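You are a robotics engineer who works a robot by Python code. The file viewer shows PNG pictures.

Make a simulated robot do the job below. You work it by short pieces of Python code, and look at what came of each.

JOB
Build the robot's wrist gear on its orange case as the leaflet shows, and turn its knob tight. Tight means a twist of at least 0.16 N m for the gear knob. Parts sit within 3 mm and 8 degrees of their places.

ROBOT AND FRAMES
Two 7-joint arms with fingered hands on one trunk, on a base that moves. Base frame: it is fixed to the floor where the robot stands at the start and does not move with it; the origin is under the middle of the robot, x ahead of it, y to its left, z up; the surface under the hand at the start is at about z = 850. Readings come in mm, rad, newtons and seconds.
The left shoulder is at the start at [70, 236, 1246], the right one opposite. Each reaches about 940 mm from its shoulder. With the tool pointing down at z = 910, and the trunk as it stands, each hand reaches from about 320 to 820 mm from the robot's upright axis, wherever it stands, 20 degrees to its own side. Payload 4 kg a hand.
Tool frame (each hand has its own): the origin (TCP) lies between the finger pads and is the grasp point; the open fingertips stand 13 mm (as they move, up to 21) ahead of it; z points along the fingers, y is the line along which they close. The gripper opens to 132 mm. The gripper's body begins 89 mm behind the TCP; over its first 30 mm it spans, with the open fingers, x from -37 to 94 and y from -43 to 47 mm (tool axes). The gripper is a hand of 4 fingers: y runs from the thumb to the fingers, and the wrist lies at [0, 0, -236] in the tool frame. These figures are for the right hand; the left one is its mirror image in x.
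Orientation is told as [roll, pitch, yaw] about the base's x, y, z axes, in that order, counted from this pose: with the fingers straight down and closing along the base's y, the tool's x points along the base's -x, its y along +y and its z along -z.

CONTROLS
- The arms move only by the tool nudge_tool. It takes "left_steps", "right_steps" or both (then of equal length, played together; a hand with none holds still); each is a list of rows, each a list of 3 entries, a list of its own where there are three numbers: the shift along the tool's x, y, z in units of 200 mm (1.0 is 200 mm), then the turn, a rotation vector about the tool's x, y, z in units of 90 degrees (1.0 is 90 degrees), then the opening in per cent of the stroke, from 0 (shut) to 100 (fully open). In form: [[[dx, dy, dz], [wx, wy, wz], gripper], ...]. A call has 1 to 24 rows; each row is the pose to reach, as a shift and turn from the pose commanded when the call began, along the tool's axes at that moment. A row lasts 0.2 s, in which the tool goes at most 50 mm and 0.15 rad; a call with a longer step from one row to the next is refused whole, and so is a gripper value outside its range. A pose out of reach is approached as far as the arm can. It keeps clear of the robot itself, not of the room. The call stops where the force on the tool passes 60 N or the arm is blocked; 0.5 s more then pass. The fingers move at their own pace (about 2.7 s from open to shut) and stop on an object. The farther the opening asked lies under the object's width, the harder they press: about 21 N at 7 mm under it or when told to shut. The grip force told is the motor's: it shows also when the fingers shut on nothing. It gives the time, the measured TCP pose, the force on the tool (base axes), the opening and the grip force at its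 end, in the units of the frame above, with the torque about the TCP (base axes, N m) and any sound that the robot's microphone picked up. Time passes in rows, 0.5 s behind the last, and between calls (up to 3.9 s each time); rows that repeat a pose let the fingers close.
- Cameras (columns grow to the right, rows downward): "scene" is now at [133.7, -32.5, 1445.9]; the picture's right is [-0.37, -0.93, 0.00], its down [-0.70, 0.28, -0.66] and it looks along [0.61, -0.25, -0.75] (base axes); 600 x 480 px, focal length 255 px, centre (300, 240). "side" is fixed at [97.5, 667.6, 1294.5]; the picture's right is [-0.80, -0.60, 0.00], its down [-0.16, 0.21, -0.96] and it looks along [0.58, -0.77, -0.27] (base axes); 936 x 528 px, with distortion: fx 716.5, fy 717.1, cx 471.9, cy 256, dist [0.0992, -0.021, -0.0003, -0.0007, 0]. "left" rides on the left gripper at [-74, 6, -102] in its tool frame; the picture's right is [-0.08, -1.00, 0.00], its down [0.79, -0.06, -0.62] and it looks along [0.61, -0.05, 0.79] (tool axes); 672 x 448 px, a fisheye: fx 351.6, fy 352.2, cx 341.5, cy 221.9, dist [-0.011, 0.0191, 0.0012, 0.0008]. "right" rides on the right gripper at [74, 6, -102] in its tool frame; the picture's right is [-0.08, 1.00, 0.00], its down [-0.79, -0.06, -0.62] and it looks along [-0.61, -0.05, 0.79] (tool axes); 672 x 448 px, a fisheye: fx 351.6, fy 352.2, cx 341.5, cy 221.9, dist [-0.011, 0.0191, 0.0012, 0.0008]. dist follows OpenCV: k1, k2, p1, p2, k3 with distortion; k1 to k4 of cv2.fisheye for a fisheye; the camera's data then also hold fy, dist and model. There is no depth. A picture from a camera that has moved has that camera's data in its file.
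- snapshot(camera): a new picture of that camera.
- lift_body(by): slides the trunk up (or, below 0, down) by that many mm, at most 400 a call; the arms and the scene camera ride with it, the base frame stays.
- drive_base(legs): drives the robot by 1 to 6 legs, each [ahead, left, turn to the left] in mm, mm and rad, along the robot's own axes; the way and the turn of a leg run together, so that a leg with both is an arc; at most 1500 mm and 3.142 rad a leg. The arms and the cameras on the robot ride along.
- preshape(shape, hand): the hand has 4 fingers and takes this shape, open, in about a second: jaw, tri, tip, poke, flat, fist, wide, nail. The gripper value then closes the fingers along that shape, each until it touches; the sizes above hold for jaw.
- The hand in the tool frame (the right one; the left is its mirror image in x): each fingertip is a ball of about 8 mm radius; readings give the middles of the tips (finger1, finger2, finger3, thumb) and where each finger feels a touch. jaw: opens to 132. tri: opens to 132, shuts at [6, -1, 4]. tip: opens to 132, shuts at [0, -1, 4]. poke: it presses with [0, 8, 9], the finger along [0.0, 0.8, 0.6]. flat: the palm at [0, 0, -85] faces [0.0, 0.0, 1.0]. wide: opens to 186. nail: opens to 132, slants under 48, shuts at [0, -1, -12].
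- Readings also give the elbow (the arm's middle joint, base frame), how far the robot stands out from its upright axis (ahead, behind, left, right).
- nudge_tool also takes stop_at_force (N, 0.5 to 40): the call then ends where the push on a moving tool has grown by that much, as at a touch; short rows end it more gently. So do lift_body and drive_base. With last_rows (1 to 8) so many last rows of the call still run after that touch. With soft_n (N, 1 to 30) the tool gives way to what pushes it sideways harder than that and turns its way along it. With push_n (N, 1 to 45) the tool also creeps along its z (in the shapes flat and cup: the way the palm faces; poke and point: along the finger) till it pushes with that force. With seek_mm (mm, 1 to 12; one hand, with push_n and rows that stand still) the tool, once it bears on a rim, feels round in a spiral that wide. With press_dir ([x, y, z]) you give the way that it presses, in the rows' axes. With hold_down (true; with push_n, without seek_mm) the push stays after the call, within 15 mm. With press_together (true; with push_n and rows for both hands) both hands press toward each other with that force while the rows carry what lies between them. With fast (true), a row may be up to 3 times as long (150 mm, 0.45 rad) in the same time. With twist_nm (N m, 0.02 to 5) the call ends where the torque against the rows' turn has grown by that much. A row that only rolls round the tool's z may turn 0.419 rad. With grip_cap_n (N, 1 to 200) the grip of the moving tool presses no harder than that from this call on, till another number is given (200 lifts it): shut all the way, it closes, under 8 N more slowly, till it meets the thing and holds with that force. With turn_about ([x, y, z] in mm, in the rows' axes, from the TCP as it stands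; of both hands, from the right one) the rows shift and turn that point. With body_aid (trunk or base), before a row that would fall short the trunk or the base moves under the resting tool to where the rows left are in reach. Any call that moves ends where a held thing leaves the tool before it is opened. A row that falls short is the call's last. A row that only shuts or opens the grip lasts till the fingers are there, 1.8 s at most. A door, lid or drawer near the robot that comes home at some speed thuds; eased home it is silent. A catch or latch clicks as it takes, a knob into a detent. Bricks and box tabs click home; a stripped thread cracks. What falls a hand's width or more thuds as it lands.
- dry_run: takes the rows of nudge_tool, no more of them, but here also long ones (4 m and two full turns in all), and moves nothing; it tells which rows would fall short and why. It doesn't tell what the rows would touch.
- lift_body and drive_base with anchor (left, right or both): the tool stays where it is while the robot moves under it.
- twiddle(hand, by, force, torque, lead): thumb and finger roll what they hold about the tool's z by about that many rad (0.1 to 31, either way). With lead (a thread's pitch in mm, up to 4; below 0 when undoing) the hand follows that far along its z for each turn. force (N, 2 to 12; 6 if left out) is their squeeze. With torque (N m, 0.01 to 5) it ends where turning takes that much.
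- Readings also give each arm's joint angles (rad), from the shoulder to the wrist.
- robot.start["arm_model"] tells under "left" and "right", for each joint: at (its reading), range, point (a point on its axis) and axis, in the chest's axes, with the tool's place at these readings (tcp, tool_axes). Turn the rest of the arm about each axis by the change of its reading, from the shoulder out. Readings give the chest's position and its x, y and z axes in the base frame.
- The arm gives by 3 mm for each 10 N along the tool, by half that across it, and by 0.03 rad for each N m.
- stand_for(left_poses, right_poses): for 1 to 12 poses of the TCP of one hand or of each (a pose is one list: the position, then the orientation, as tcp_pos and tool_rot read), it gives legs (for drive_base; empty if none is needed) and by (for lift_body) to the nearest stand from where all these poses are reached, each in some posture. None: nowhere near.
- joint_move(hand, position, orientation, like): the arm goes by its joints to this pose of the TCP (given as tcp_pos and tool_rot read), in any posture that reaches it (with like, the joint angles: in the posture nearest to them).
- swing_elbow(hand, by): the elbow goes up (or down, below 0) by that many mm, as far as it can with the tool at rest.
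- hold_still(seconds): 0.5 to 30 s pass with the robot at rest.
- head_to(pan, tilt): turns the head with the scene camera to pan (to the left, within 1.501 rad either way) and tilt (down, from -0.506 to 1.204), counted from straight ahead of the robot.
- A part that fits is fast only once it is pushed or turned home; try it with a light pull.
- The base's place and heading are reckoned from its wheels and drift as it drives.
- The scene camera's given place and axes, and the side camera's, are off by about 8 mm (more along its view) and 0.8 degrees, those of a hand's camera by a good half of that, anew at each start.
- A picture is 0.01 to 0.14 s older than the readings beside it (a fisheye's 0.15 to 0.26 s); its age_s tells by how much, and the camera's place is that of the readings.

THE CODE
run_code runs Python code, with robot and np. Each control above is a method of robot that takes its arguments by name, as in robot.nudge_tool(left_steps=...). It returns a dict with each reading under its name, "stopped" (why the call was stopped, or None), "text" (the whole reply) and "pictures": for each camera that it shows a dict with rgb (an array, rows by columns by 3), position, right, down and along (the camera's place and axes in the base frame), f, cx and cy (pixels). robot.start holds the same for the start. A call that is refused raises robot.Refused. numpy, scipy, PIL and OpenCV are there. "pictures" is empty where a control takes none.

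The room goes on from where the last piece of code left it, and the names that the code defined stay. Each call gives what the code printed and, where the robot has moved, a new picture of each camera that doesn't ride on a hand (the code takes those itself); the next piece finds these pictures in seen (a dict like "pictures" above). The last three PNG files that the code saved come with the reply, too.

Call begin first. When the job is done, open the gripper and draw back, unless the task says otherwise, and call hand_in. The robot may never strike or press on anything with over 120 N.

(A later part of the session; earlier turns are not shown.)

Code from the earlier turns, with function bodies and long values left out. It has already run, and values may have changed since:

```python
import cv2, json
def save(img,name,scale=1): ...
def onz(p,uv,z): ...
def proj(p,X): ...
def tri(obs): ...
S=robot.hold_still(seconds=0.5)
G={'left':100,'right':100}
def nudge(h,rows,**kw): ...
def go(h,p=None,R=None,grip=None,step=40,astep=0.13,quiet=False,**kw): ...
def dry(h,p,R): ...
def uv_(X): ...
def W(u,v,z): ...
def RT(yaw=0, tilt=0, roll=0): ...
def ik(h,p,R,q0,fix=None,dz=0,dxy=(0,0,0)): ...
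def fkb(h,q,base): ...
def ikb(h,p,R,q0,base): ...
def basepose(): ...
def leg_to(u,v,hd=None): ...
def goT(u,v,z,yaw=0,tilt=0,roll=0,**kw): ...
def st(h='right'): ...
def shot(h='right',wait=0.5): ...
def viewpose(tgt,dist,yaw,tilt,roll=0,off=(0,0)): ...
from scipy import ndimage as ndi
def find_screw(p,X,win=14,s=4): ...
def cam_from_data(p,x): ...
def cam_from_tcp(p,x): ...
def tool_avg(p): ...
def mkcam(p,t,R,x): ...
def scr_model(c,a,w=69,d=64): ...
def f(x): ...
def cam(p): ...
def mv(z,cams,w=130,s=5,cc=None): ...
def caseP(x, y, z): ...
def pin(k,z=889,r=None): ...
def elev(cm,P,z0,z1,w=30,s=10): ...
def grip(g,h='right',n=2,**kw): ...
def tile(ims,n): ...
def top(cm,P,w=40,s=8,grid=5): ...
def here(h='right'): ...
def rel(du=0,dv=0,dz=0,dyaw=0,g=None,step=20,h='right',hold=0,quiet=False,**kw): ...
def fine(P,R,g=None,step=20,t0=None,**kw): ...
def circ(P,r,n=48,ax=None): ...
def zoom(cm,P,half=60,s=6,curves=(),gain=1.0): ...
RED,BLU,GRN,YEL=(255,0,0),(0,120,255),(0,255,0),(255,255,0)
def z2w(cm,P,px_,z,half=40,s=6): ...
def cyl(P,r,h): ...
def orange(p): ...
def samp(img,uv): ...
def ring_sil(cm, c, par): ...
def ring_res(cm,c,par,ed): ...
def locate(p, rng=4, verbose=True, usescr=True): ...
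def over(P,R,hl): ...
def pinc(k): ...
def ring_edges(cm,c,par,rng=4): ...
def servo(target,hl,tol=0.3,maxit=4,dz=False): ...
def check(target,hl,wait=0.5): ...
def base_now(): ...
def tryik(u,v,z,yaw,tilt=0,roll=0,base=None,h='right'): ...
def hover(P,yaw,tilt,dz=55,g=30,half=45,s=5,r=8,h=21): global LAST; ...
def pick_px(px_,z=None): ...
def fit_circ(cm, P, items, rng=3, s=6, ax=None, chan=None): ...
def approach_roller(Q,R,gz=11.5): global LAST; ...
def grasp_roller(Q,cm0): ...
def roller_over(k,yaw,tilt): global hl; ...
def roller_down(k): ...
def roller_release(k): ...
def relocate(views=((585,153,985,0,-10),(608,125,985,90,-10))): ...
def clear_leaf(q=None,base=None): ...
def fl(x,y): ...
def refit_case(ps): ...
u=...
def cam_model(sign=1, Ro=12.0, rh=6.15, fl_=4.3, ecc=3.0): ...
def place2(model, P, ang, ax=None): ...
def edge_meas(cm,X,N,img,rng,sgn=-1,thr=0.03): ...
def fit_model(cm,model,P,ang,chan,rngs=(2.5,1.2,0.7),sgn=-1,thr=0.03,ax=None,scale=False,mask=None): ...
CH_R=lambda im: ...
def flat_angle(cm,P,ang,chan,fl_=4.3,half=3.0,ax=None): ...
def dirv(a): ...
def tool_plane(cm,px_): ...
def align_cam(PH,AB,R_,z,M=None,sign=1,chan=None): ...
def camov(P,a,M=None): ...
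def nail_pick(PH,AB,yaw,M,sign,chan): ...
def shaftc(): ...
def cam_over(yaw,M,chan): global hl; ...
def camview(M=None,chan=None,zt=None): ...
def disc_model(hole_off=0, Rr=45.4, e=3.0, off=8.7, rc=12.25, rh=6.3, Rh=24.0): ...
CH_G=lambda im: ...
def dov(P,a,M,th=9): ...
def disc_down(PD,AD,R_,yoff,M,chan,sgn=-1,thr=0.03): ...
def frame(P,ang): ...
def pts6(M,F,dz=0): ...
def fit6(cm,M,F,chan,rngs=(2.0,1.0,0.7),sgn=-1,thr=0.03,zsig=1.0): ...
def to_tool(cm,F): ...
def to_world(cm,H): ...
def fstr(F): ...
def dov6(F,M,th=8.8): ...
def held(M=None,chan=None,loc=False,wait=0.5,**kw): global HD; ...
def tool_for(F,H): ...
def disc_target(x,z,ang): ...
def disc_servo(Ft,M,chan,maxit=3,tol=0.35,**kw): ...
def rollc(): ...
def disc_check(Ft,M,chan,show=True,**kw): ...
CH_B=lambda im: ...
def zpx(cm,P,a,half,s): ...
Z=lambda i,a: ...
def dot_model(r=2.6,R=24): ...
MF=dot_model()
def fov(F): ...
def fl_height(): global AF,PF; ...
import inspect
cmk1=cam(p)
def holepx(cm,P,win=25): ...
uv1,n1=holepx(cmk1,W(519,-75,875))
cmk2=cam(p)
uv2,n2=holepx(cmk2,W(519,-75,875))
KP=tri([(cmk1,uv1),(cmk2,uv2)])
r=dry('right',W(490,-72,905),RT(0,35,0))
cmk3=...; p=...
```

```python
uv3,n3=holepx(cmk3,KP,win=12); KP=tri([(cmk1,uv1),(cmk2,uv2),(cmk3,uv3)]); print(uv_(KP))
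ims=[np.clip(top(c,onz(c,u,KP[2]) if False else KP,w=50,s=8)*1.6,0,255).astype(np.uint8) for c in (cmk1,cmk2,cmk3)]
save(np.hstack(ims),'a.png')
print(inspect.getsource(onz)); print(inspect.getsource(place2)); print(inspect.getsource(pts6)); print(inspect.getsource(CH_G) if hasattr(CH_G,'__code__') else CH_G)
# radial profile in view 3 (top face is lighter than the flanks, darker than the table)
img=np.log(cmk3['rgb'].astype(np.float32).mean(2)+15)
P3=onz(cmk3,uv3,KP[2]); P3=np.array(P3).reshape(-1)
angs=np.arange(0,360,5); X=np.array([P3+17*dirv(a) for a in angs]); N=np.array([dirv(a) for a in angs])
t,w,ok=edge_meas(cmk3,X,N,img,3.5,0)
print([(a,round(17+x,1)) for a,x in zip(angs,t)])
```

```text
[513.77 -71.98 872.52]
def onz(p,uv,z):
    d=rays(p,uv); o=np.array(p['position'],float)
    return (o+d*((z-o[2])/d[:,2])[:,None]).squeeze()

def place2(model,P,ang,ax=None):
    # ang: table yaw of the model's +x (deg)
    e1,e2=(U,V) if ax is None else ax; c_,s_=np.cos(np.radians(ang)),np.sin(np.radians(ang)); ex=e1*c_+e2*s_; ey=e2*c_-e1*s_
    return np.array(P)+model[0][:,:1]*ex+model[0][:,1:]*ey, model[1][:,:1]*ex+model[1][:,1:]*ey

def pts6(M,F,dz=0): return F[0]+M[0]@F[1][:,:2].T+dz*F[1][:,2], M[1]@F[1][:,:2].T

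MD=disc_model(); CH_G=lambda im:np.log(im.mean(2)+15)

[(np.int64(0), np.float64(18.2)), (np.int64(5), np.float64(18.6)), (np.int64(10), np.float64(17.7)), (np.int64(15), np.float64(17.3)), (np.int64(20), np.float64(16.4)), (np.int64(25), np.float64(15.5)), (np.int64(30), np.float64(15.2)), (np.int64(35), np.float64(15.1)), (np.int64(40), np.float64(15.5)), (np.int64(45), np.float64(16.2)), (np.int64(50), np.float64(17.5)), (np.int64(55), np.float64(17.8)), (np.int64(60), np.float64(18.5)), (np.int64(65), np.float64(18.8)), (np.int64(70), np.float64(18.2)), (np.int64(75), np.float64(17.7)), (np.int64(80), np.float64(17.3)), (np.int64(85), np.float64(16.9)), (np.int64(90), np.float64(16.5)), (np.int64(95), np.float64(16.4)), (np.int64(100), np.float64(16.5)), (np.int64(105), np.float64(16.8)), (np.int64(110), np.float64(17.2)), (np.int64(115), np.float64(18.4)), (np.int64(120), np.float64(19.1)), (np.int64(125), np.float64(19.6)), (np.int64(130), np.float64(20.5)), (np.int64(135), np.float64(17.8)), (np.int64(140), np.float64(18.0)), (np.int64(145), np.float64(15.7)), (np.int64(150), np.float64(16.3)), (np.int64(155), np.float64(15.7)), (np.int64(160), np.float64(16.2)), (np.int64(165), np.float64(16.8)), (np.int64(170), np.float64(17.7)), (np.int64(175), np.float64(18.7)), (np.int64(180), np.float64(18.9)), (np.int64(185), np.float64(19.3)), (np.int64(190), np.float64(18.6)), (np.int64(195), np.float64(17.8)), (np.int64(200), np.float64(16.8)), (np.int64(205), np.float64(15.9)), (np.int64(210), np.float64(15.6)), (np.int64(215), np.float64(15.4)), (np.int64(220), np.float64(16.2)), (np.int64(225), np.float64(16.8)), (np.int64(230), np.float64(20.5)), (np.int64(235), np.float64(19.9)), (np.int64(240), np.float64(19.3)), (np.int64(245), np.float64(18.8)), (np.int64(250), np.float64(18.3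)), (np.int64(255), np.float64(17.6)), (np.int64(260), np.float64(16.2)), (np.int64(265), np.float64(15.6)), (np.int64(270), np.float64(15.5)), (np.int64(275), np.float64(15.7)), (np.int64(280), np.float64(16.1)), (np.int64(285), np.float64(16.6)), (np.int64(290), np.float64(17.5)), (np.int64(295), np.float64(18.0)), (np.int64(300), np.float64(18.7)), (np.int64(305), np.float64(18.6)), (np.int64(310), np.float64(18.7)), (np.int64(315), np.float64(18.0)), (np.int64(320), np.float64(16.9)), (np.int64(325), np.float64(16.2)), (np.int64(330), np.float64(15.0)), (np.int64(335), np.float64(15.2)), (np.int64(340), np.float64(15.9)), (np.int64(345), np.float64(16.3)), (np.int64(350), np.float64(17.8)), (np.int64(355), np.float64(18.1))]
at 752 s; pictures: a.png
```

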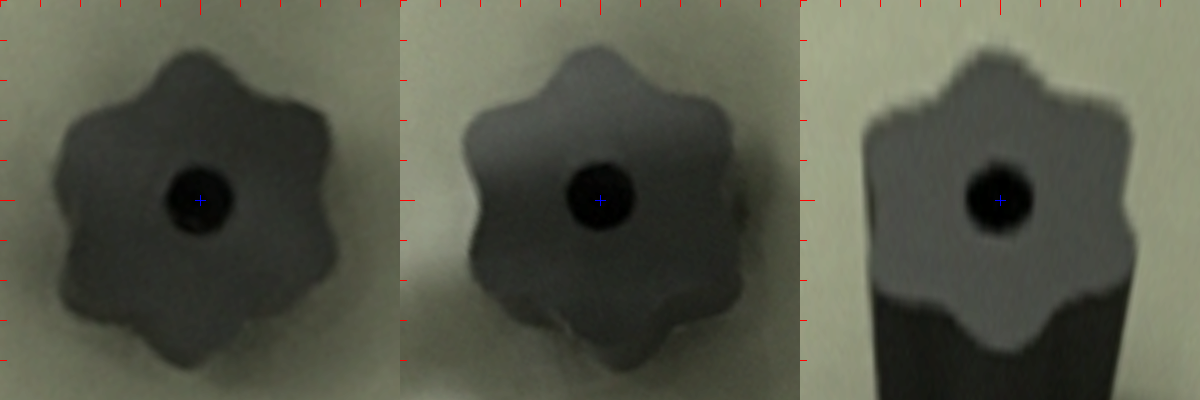

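```python
def star_model():
    a=np.radians(np.arange(0,360,4)); r=17.1+1.7*np.cos(6*a); dr=-10.2*np.sin(6*a)
    X=np.c_[r*np.cos(a),r*np.sin(a)]; T=np.c_[dr*np.cos(a)-r*np.sin(a),dr*np.sin(a)+r*np.cos(a)]; N=np.c_[T[:,1],-T[:,0]]; N/=np.linalg.norm(N,axis=1)[:,None]
    return X,N
MST=star_model()
a_=np.radians(np.arange(0,360,10)); MHO=(4.25*np.c_[np.cos(a_),np.sin(a_)],-np.c_[np.cos(a_),np.sin(a_)])
def kov(F): return [(pts6(MST,F)[0],YEL),(pts6(MHO,F)[0],RED)]
goT(505,-72,925,2.5,0,0,grip=40)
R_=RT(2.5,0,0); 
go('right',KP+[0,0,24]-R_@np.array([0,-0.9,4.3]),R_,quiet=True); st()
p=shot(); cm=cam(p)
P_,an_,inf=fit_model(cm,MHO,KP,0,CH_G,scale=True); print(uv_(P_),inf)
print('in tool',cm['R'].T@(P_-cm['t']))
save(zoom(cm,P_,130,3,kov(frame(P_,2.5)),1.5),'a.png')
```

```text
t 754.1 uvz [505.82 -71.19 924.  ] yaw,tilt,roll [ 2.26  0.29 -0.17] F [-0.28 -0.65  0.  ] M [-0.01, -0.02, -0.02] w 53.1 gf 0.0 stop: None
t 754.8 uvz [514.39 -72.77 900.8 ] yaw,tilt,roll [ 2.31 -0.17 -0.  ] F [-0.43 -0.28 -1.  ] M [0.02, 0.0, -0.01] w 52.9 gf 0.1 stop: None
[513.93 -72.52 872.52] {'n': 36, 'of': 36, 'rms': 0.09, 'k': 0.971}
in tool [ 1.16 -0.05 28.5 ]
at 755 s; pictures: scene, side, a.png
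```

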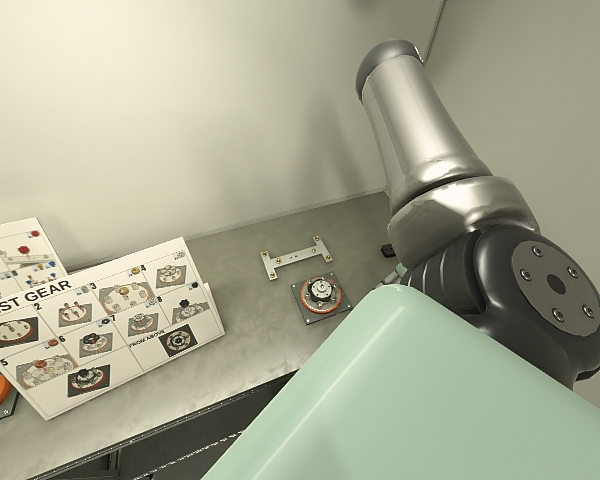

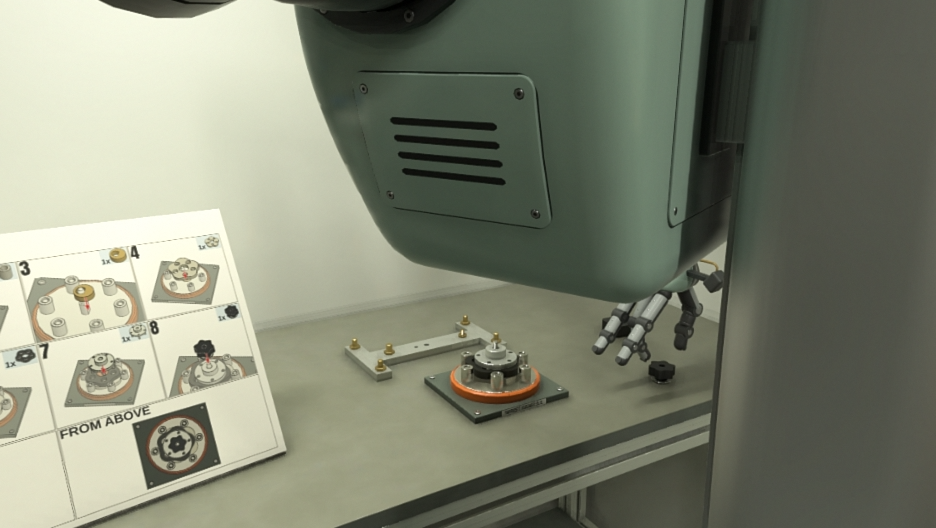

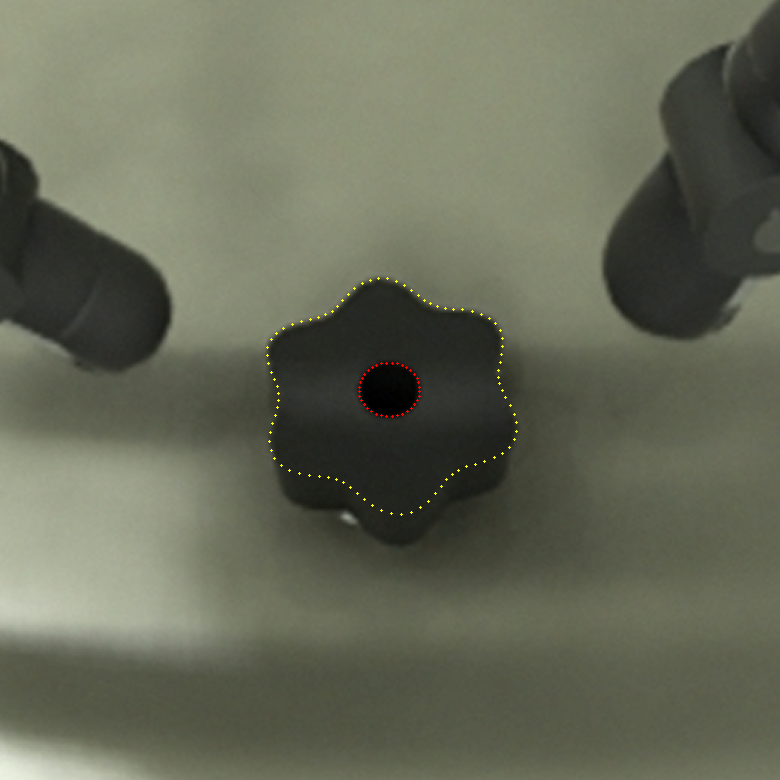

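```python
KP=P_.copy()
rel(-1.1,0.85,-20,step=5,stop_at_force=4)
rel(0,0,-10.5,step=2,stop_at_force=4)
p=shot(); cm=cam(p)
P_,an_,inf=fit_model(cm,MHO,KP,0,CH_G,scale=True); print(uv_(P_),inf)
print('in tool',cm['R'].T@(P_-cm['t']), S['right_fingertips'])
save(zoom(cm,P_,150,2.6,kov(frame(P_,2.5)),1.5),'a.png')
```

```text
t 756.7 uvz [513.53 -71.39 882.3 ] yaw,tilt,roll [ 2.31 -0.17 -0.  ] F [ 0.07 -0.72  0.5 ] M [0.05, 0.02, 0.02] w 52.9 gf 0.0 stop: None
t 758.4 uvz [512.27 -71.46 870.4 ] yaw,tilt,roll [ 2.31 -0.17 -0.  ] F [-0.3  -0.33  0.1 ] M [0.01, -0.02, -0.01] w 52.9 gf 0.1 stop: None
[512.94 -72.43 872.52] {'n': 36, 'of': 36, 'rms': 0.01, 'k': 0.995}
in tool [-0.16 -0.73 -2.3 ] [[22.6, 102.1, -11.8], [0.0, 34.0, 5.3], [-23.0, 101.2, -10.5], [0.7, -36.1, 3.6]]
at 759 s; pictures: scene, side, a.png
```

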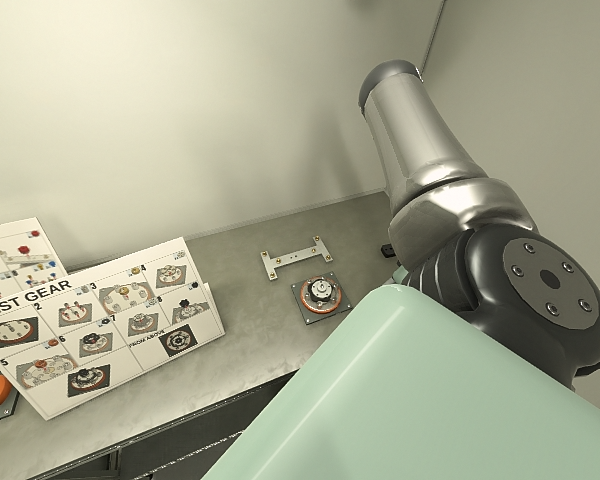

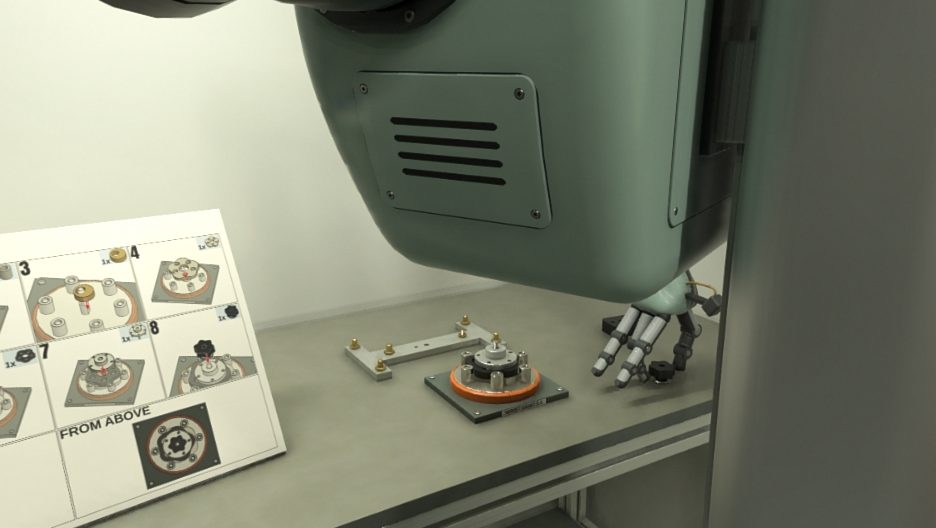

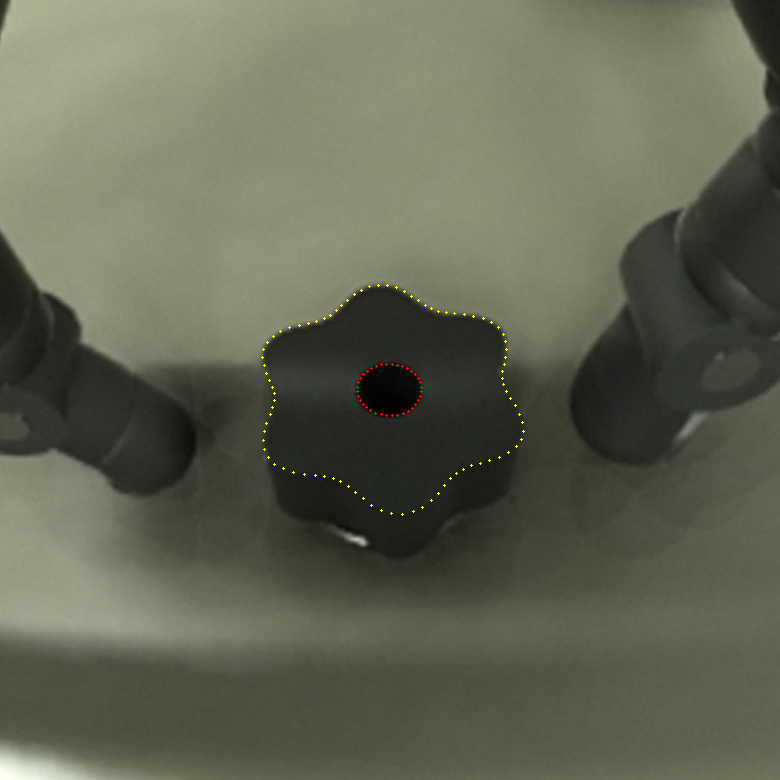

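```python
grip(28,n=1,grip_cap_n=7); st()
grip(12,n=3,grip_cap_n=7); st()
p=shot(); cm=cam(p)
P_,an_,inf=fit_model(cm,MHO,KP,0,CH_G,scale=True); print(uv_(P_),inf)
print('in tool',cm['R'].T@(P_-cm['t']), S['right_fingertips'],S['right_touch'])
save(zoom(cm,P_,150,2.6,kov(frame(P_,2.5)),1.5),'a.png')
```

```text
t 760.0 uvz [512.45 -71.39 870.3 ] yaw,tilt,roll [ 2.31 -0.17 -0.  ] F [0.17 0.39 0.2 ] M [-0.03, 0.01, -0.02] w 38.3 gf 0.0 stop: None
t 761.5 uvz [512.49 -71.48 870.2 ] yaw,tilt,roll [ 2.31 -0.17 -0.  ] F [-0.26 -0.43  0.1 ] M [-0.02, 0.0, -0.01] w 28.6 gf 6.9 stop: None
    ['right_touch: [-, [0.4, 15.8, 4.3], -, [-0.1, -15.7, 2.8]]']
[513.2  -71.78 872.52] {'n': 36, 'of': 36, 'rms': 0.02, 'k': 0.994}
in tool [-0.35 -0.13 -2.35] [[22.9, 77.5, 4.0], [-0.2, 20.4, 4.4], [-23.0, 77.3, 2.5], [-0.1, -23.2, 3.4]] [None, [-0.1, 14.9, 3.7], None, [-0.5, -16.0, 3.1]]
at 762 s; pictures: scene, side, a.png
```

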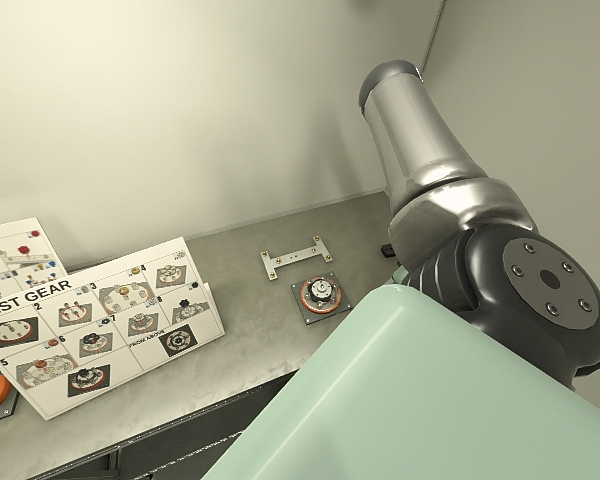

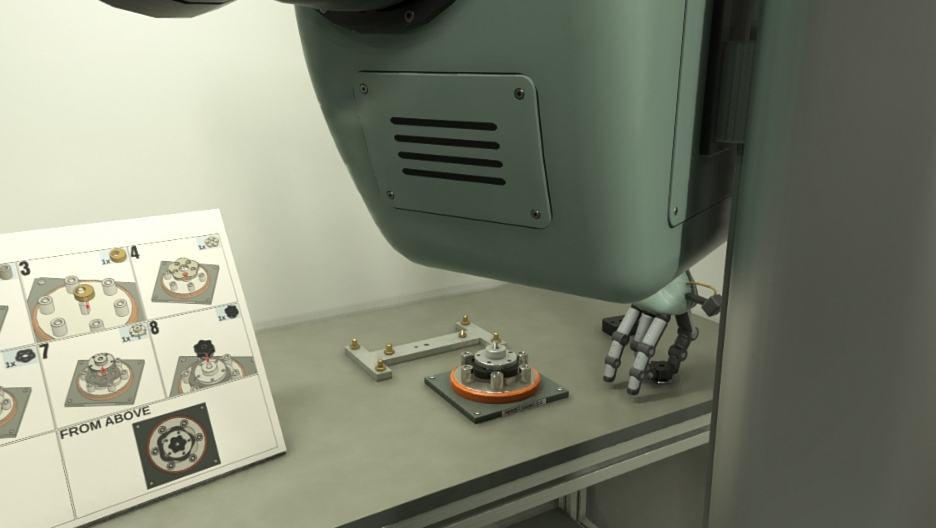

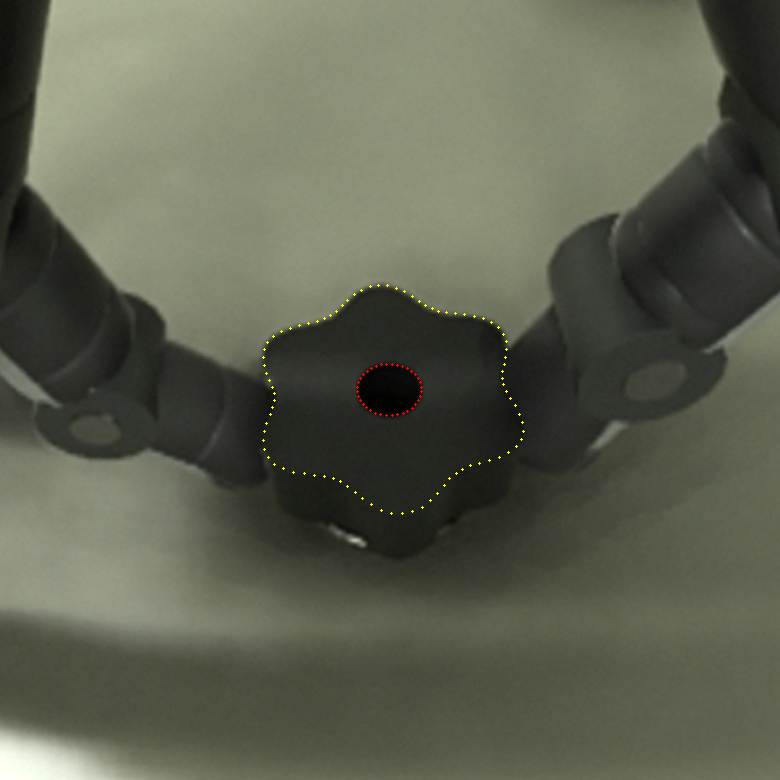

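```python
cm_ref=cm; HK=to_tool(cm,frame(P_,2.5)); print(HK)
rel(0,0,24,step=6)
rel(0,0,50,step=10)
p=shot(); cm=cam(p); F=to_world(cm,HK)
def kov2(F): return kov(F)+[(pts6(MST,F,-14)[0],BLU)]
save(np.hstack([zoom(cm_ref,to_world(cm_ref,HK)[0],90,3.5,kov2(to_world(cm_ref,HK)),1.6),zoom(cm,F[0],90,3.5,kov2(F),1.6)]),'a.png')
print(S['right_mean force'])
```

```text
(array([-0.35, -0.13, -2.35]), array([[-1.,  0.,  0.],
       [ 0.,  1., -0.],
       [-0., -0., -1.]]))
t 764.0 uvz [514.76 -71.24 896.2 ] yaw,tilt,roll [ 2.31 -0.17 -0.  ] F [-0.7   0.15  0.5 ] M [-0.02, -0.04, -0.01] w 28.6 gf 6.8 stop: None
    ['right_touch: [-, [-0.6, 15.4, 3.7], -, [0.7, -16.2, 3.4]]']
t 765.3 uvz [512.57 -70.59 945.3 ] yaw,tilt,roll [ 2.43 -0.17 -0.11] F [ 0.22 -0.02 -0.8 ] M [-0.04, 0.02, 0.01] w 28.6 gf 7.5 stop: None
    ['right_touch: [-, [-0.1, 15.0, 4.0], -, [0.1, -16.0, 3.0]]']
[-0.09, 0.75, -0.13]
at 766 s; pictures: scene, side, a.png
```

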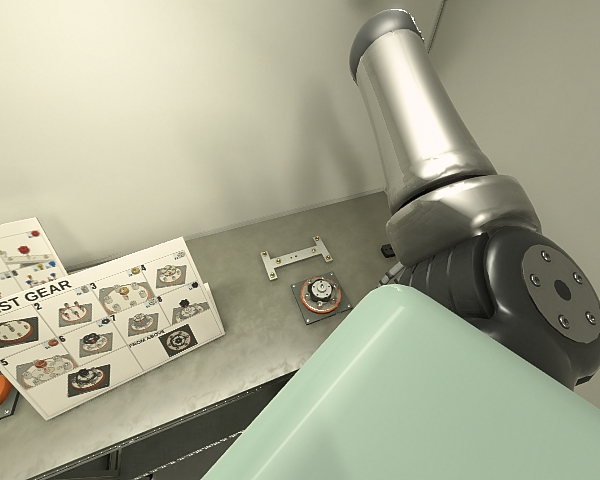

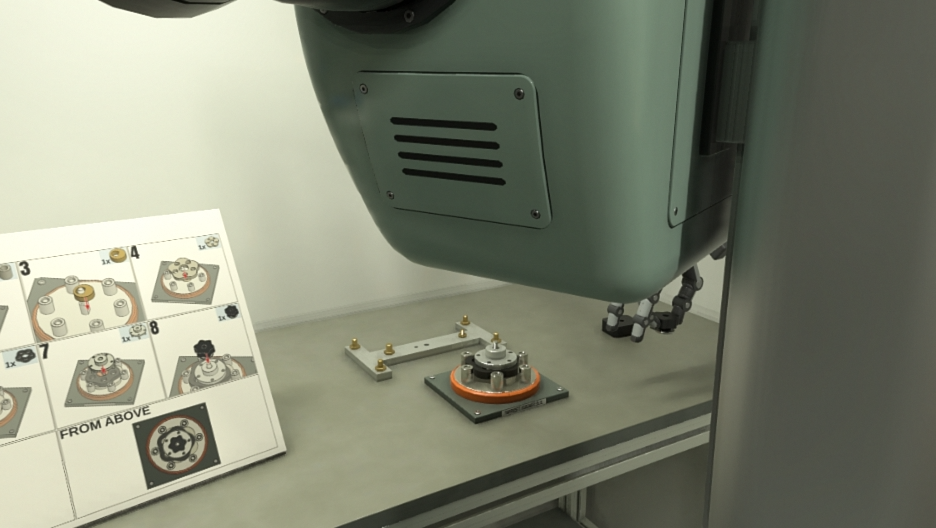

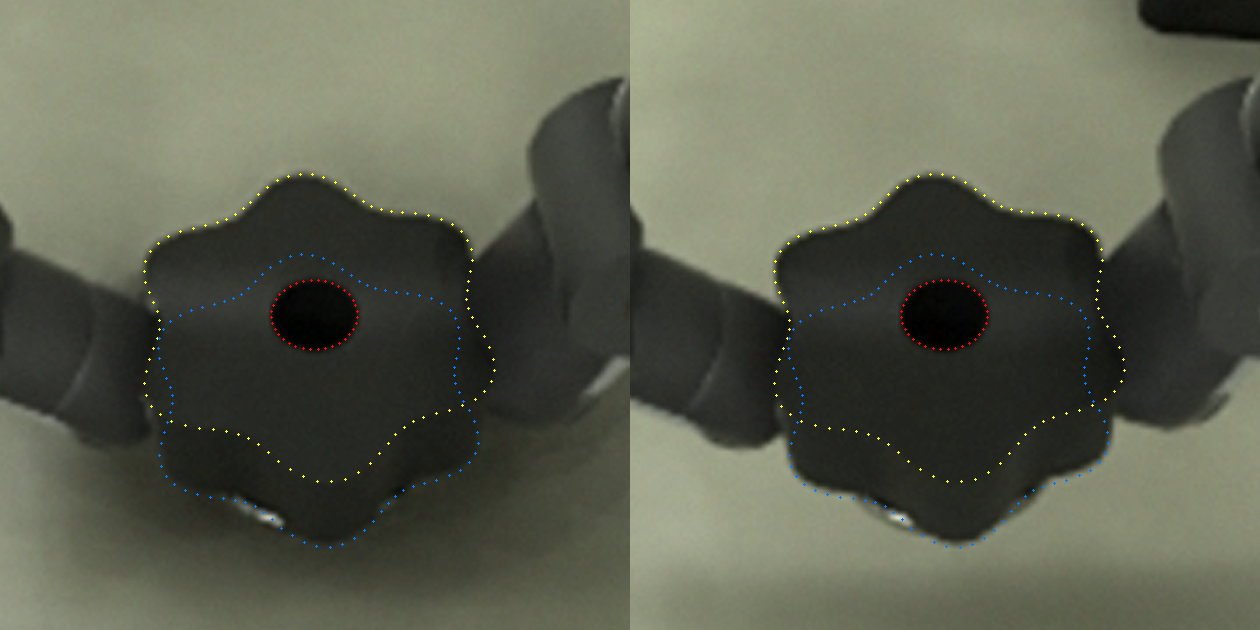

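```python
rel(0,0,25,step=12)
t_,R_=tool_for(frame(caseP(0,0,972),2.5),HK)
go('right',t_,R_,step=15,quiet=True); st()
for ang in (92.5,182.5):
    t_,R_=tool_for(frame(caseP(0,0,972),ang),HK)
    r=dry('right',t_,R_)
    if 'every row' not in r['text']: break
    go('right',t_,R_,step=15,astep=0.1,quiet=True); st(); print(S['right_joint angles'])
p=shot(); cm=locate(p); F=to_world(cm,HK); print(fstr(F))
save(zoom(cm,F[0],180,2.2,kov2(F),1.3),'a.png')
```

```text
t 766.9 uvz [512.22 -69.97 971.3 ] yaw,tilt,roll [ 2.31 -0.17 -0.  ] F [ 0.33 -0.3  -0.4 ] M [0.05, 0.01, 0.0] w 28.6 gf 7.3 stop: None
    ['right_touch: [-, [-0.3, 14.5, 4.0], -, [-0.1, -15.7, 2.9]]']
t 771.1 uvz [605.81 148.41 969.6 ] yaw,tilt,roll [ 2.83 -0.29  0.06] F [ 0.33 -0.84  0.4 ] M [0.02, -0.01, 0.0] w 28.5 gf 7.3 stop: None
    ['right_touch: [-, [-0.3, 14.6, 4.1], -, [0.5, -15.7, 3.5]]']
every row is in reach
right fingertips at the last pose, as now bent (base frame): [[541.0, -79.0, 965.0], [603.0, -76.0, 965.0], [556.0, -35.0, 966.0], [644.0, -90.0, 966.0]]
t 774.8 uvz [610.37 150.74 968.9 ] yaw,tilt,roll [92.38 -0.4  -0.17] F [ 0.46 -0.89 -0.5 ] M [0.0, -0.01, 0.0] w 27.0 gf 6.8 stop: None
    ['right_touch: [-, [0.0, 16.2, 5.5], -, [-0.2, -15.0, 3.0]]']
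[1.881, -0.269, 2.244, 2.274, 0.922, -0.122, 0.112]
every row is in reach
right fingertips at the last pose, as now bent (base frame): [[616.0, -164.0, 966.0], [613.0, -103.0, 965.0], [573.0, -149.0, 967.0], [627.0, -62.0, 967.0]]
t 778.4 uvz [606.72 148.55 970.6 ] yaw,tilt,roll [-177.78   -0.23    0.  ] F [-0.46  0.36  0.  ] M [0.01, -0.06, 0.03] w 27.4 gf 6.8 stop: None
    ['right_touch: [-, [0.5, 14.8, 4.7], -, [-0.1, -15.2, 2.8]]']
[1.792, -0.319, 2.149, 2.278, 1.045, -0.157, -1.454]
locate: ring pts 67 screws [1, 2] shift [ 0.97  0.5  -0.44] rot [-0.01 -0.01 -0.05] rms 0.34
pos [607.79 149.3  972.13] ang -177.9 lean(u,v) [0.06 0.01]
at 779 s; pictures: scene, side, a.png
```

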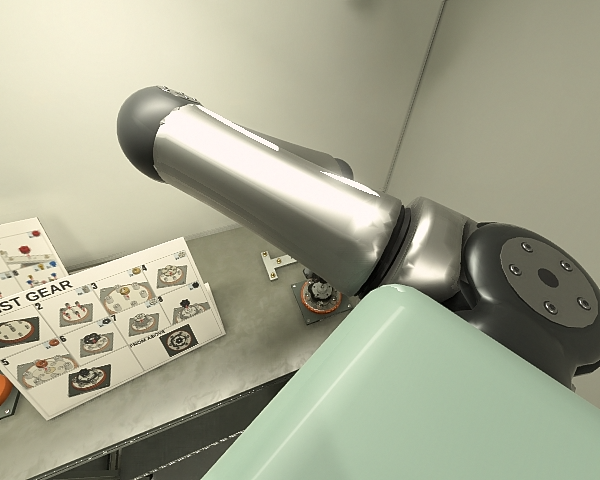

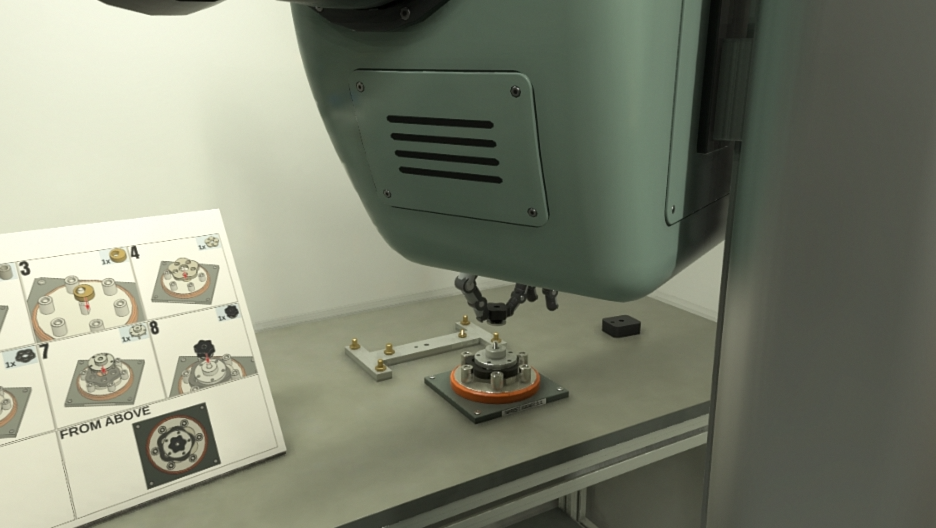

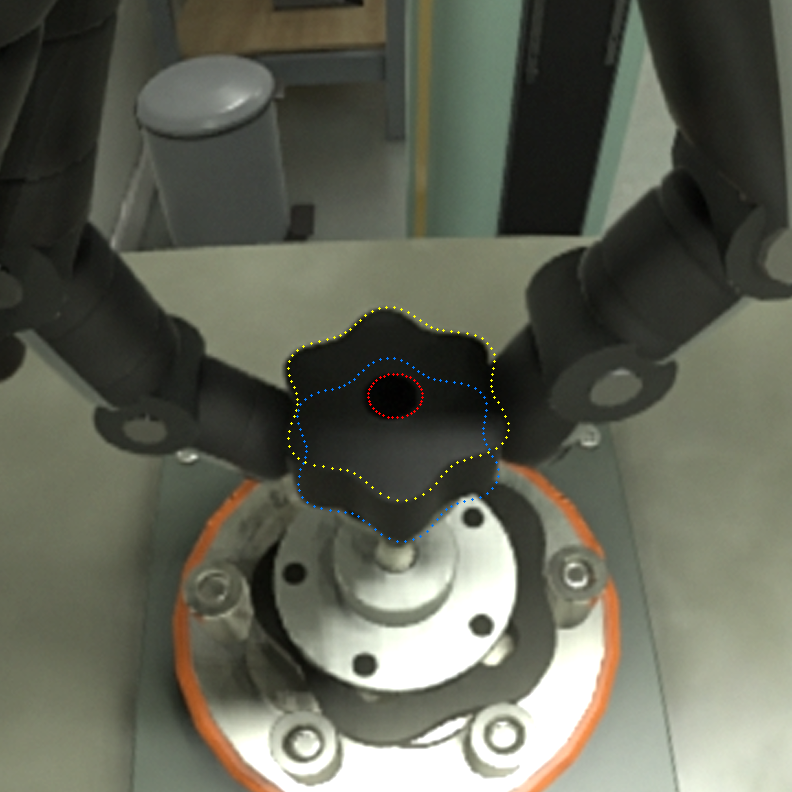

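```python
def knob_now(cm,H=None):
    F=to_world(cm,HK if H is None else H)
    P_,an_,inf=fit_model(cm,MHO,F[0],0,CH_G,rngs=(1.5,0.8),ax=(F[1][:,0],F[1][:,1]),scale=True,thr=0.02)
    return (P_,F[1]),inf
def knob_servo(z,maxit=3,tol=0.3):
    for it in range(maxit+1):
        p=shot(); cm=locate(p,verbose=True); F,inf=knob_now(cm); B=F[0]-22*F[1][:,2]
        e=uv_(caseP(0,0,z-22)-B); print('  bottom err',e,fstr(F),inf,'in tool',to_tool(cm,F)[0])
        if (np.hypot(e[0],e[1])<tol and abs(e[2])<1) or it==maxit: break
        rel(*e,quiet=True,step=5)
    return cm,F
rel(0.3,0.4,-20,step=5,stop_at_force=3)
cm,F=knob_servo(948)
Ff,inf=fit6(cm,MF,frame(caseP(0,0,900.6),124.8),CH_G,thr=0.15,zsig=0.3); print('flange',fstr(Ff),inf)
save(zoom(cm,F[0],150,2.6,kov2(F)+fov(Ff),1.2),'a.png')
sp=robot.snapshot(camera='side')['pictures']['side']['rgb']; save(cv2.resize(sp[290:400,440:560],None,fx=7,fy=7,interpolation=cv2.INTER_CUBIC),'b.png')
```

```text
t 780.2 uvz [607.66 150.53 950.7 ] yaw,tilt,roll [-177.95   -0.17    0.  ] F [0.49 1.48 0.4 ] M [0.0, 0.02, -0.02] w 27.4 gf 7.0 stop: None
    ['right_touch: [-, [0.3, 15.3, 5.2], -, [0.0, -15.1, 3.5]]']
locate: ring pts 57 screws [2, 3] shift [1.07 0.15 0.45] rot [-0.02  0.   -0.05] rms 0.35
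  bottom err [-0.22 -0.02 -4.97] pos [608.37 149.74 952.97] ang -177.8 lean(u,v) [0.01 0.09] {'n': 36, 'of': 36, 'rms': 0.05, 'k': 0.997} in tool [-0.24  0.69 -2.35]
locate: ring pts 58 screws [2, 3] shift [ 1.44 -0.24  0.42] rot [-0.02 -0.   -0.01] rms 0.3
  bottom err [0.16 0.8  0.63] pos [608.   148.9  947.37] ang -177.9 lean(u,v) [0.04 0.01] {'n': 36, 'of': 36, 'rms': 0.05, 'k': 0.992} in tool [-0.21  0.71 -2.35]
locate: ring pts 56 screws [2, 3] shift [0.75 0.53 0.59] rot [-0.01 -0.   -0.03] rms 0.32
  bottom err [-0.84 -0.61  0.36] pos [609.   150.31 947.64] ang -177.9 lean(u,v) [0.05 0.02] {'n': 36, 'of': 36, 'rms': 0.06, 'k': 0.989} in tool [-0.23  0.69 -2.35]
locate: ring pts 56 screws [2, 3] shift [ 0.95  0.45 -0.01] rot [-0.01  0.   -0.05] rms 0.35
  bottom err [ 0.13 -0.14 -0.34] pos [608.03 149.82 948.34] ang -177.8 lean(u,v) [ 0.04 -0.03] {'n': 36, 'of': 36, 'rms': 0.06, 'k': 0.996} in tool [-0.24  0.72 -2.35]
flange pos [607.66 149.2  900.69] ang 124.8 lean(u,v) [ 1.19 -0.34] {'n': 49, 'of': 80, 'rms': 0.08}
at 784 s; pictures: scene, side, a.png, b.png
```

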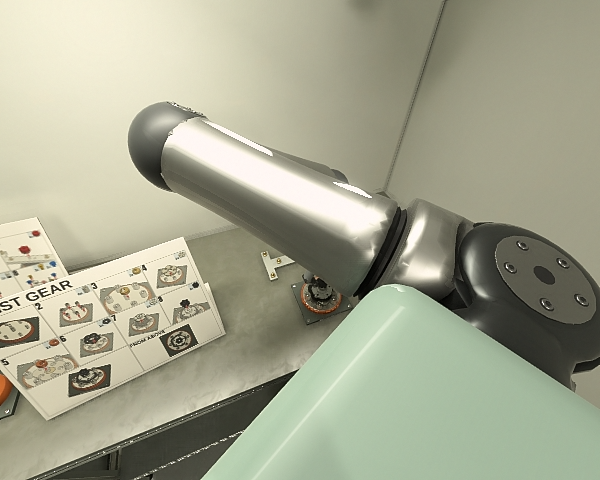

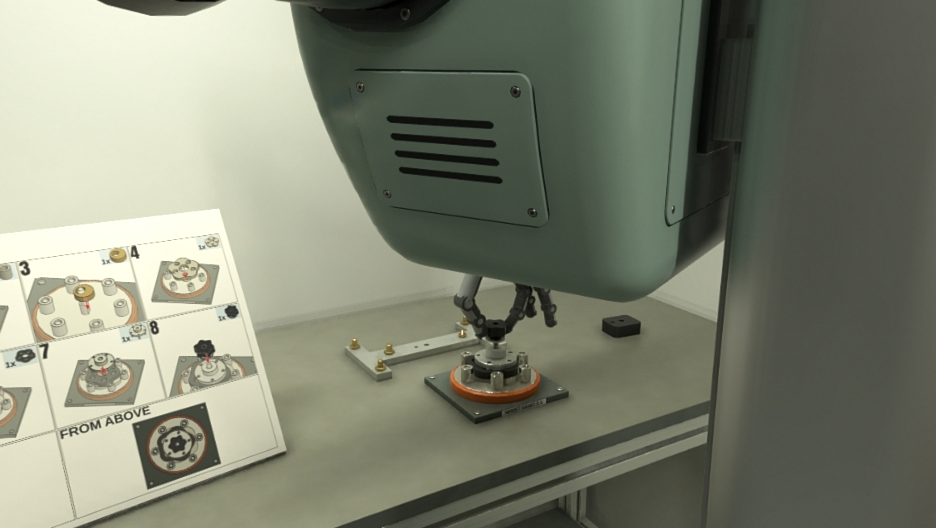

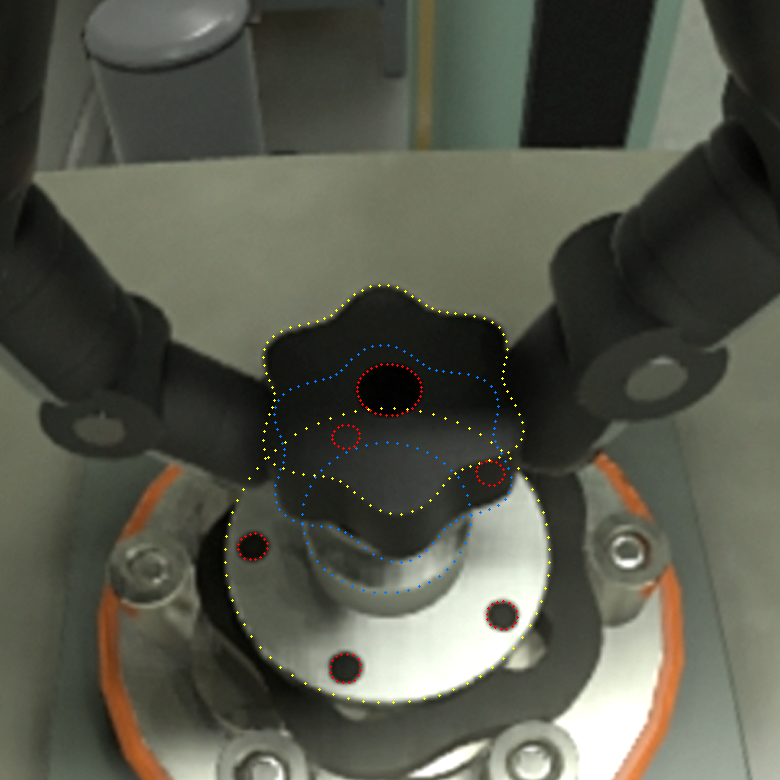

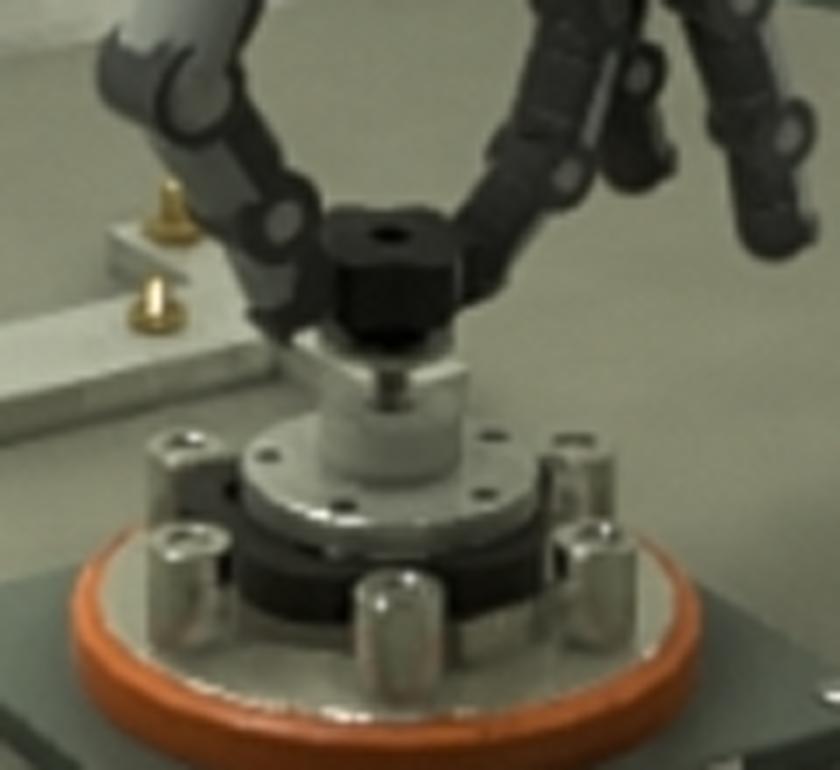

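```python
rel(0,0,-9,step=0.5,stop_at_force=2.5)
p=shot(); cm=locate(p); F,inf=knob_now(cm); print(fstr(F),inf,to_tool(cm,F)[0],'mF',uv_(np.array(S['right_mean force'])))
save(zoom(cm,F[0],150,2.6,kov2(F),1.2),'a.png')
def sidez(n='b.png'):
    sp=robot.snapshot(camera='side')['pictures']['side']['rgb']; save(cv2.resize(sp[290:400,440:560],None,fx=7,fy=7,interpolation=cv2.INTER_CUBIC),n)
sidez()
```

```text
t 786.7 uvz [607.97 149.47 940.  ] yaw,tilt,roll [-177.95   -0.17    0.  ] F [ 0.06 -1.8  -1.1 ] M [0.02, -0.01, 0.0] w 27.1 gf 7.0 stop: stopped in row 13 (right hand): the force on the tool changed by as much as was asked; the commanded pose now lies on the row's line, as far along as the tool got
    ['right_touch: [-, [0.2, 15.1, 4.5], -, [-0.3, -16.0, 4.3]]', "stopped in row 13 (right hand): the force on the tool changed by as much as was asked; the commanded pose now lies on the row's line, as far along as the tool got"]
locate: ring pts 55 screws [2, 3] shift [ 0.92 -0.02  0.52] rot [-0.02  0.   -0.03] rms 0.32
pos [608.85 149.47 942.23] ang -177.9 lean(u,v) [0.07 0.02] {'n': 36, 'of': 36, 'rms': 0.09, 'k': 0.976} [ 0.15 -0.01 -2.34] mF [ 0.16 -1.02 -1.4 ]
at 787 s; pictures: scene, side, a.png, b.png
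```

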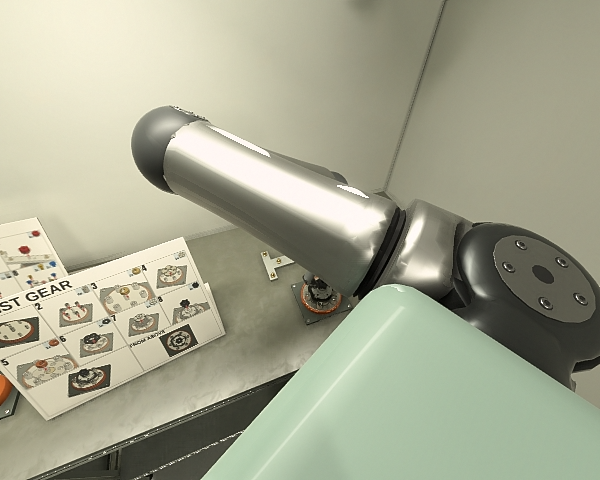

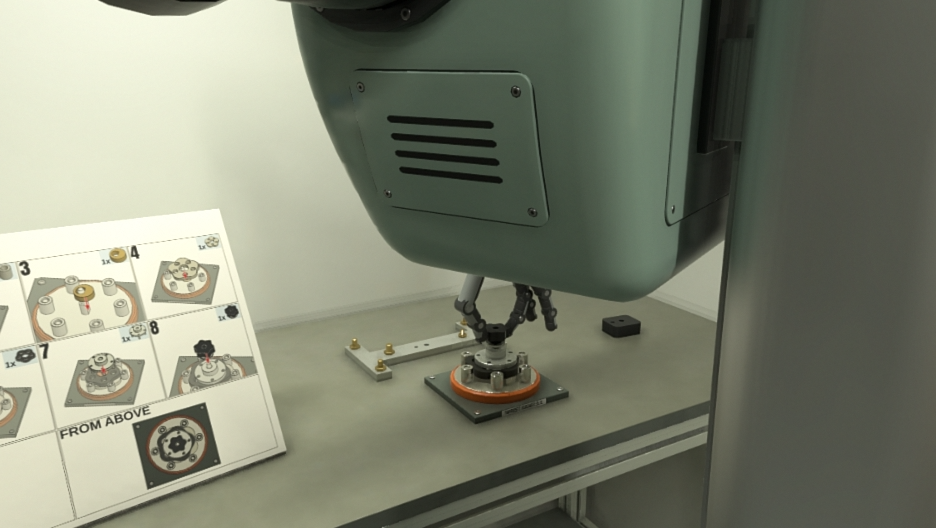

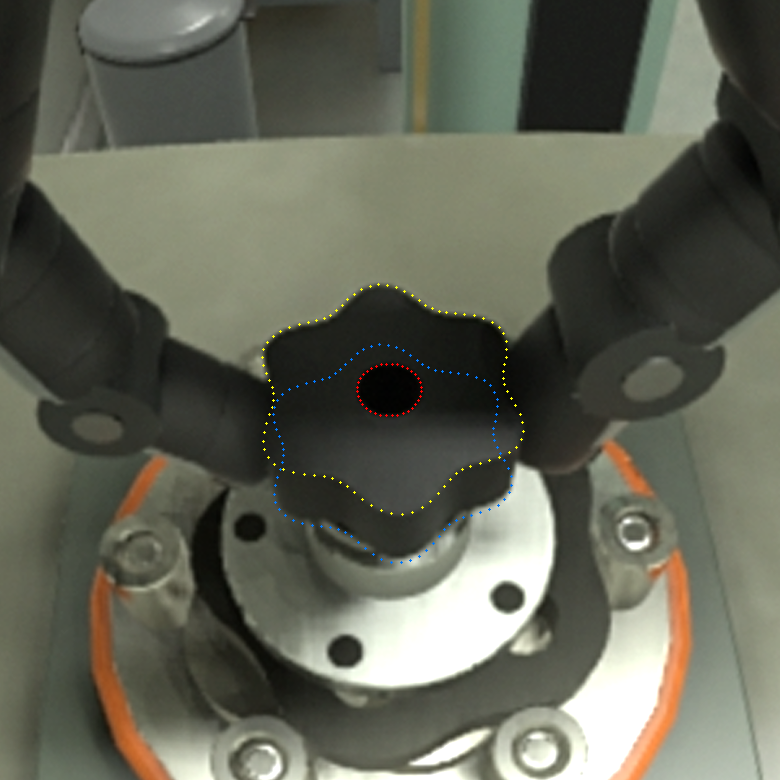

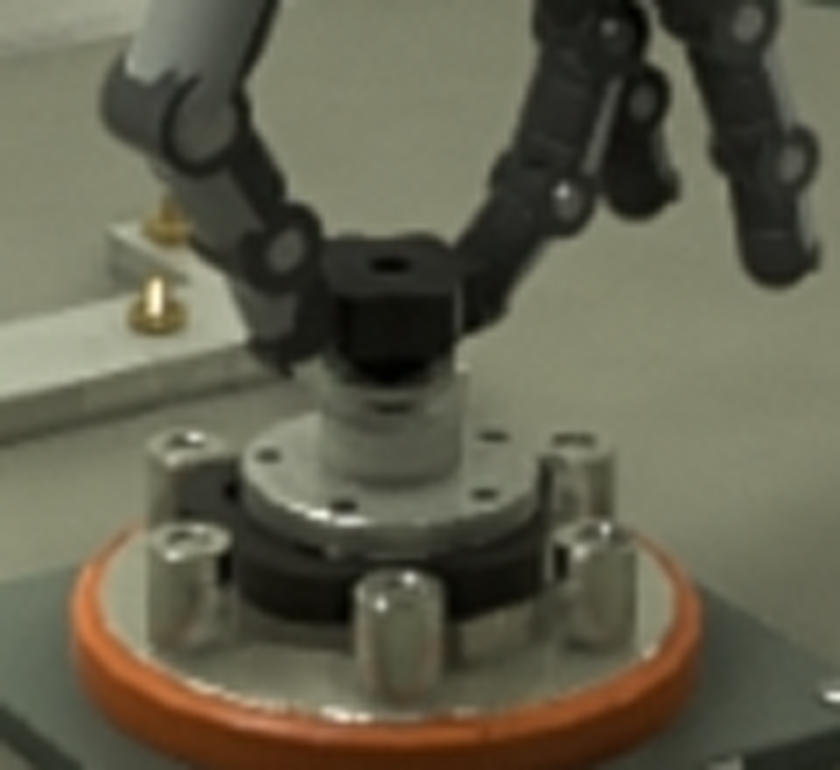

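```python
def turn(deg,per=0.2,lead=0.0,hold=0,**kw):
    a=np.radians(deg); n=int(np.ceil(abs(a)/per))
    rows=[[[0,0,lead*a/(2*np.pi)*(i+1)/n/200],[0,0,a*(i+1)/n/(np.pi/2)],float(G['right'])] for i in range(n)]
    rows+=[rows[-1]]*hold
    r=nudge('right',rows,**kw); st(); print('   J7',S['right_joint angles'][6]); return r
turn(115,per=0.15,push_n=2,twist_nm=0.12)
p=shot(); cm=locate(p); F,inf=knob_now(cm); print(fstr(F),inf,to_tool(cm,F)[0],'mF',uv_(np.array(S['right_mean force'])))
save(zoom(cm,F[0],150,2.6,kov2(F),1.2),'a.png'); sidez()
```

```text
t 790.5 uvz [607.14 148.29 937.8 ] yaw,tilt,roll [67.35  0.06 -0.46] F [-0.13  0.6   1.2 ] M [0.02, -0.01, 0.03] w 27.0 gf 7.0 stop: None
    ['right_touch: [-, [0.2, 15.1, 4.7], -, [1.6, -16.1, 2.5]]']
   J7 0.564
locate: ring pts 55 screws [1, 2, 3] shift [-0.09  0.42  0.87] rot [ 0.02 -0.02 -0.02] rms 0.47
pos [607.75 149.34 941.41] ang 67.5 lean(u,v) [-0.5  -0.16] {'n': 36, 'of': 36, 'rms': 0.07, 'k': 0.956} [-0.06 -0.04 -2.35] mF [-1.01  0.44  0.77]
at 791 s; pictures: scene, side, a.png, b.png
```

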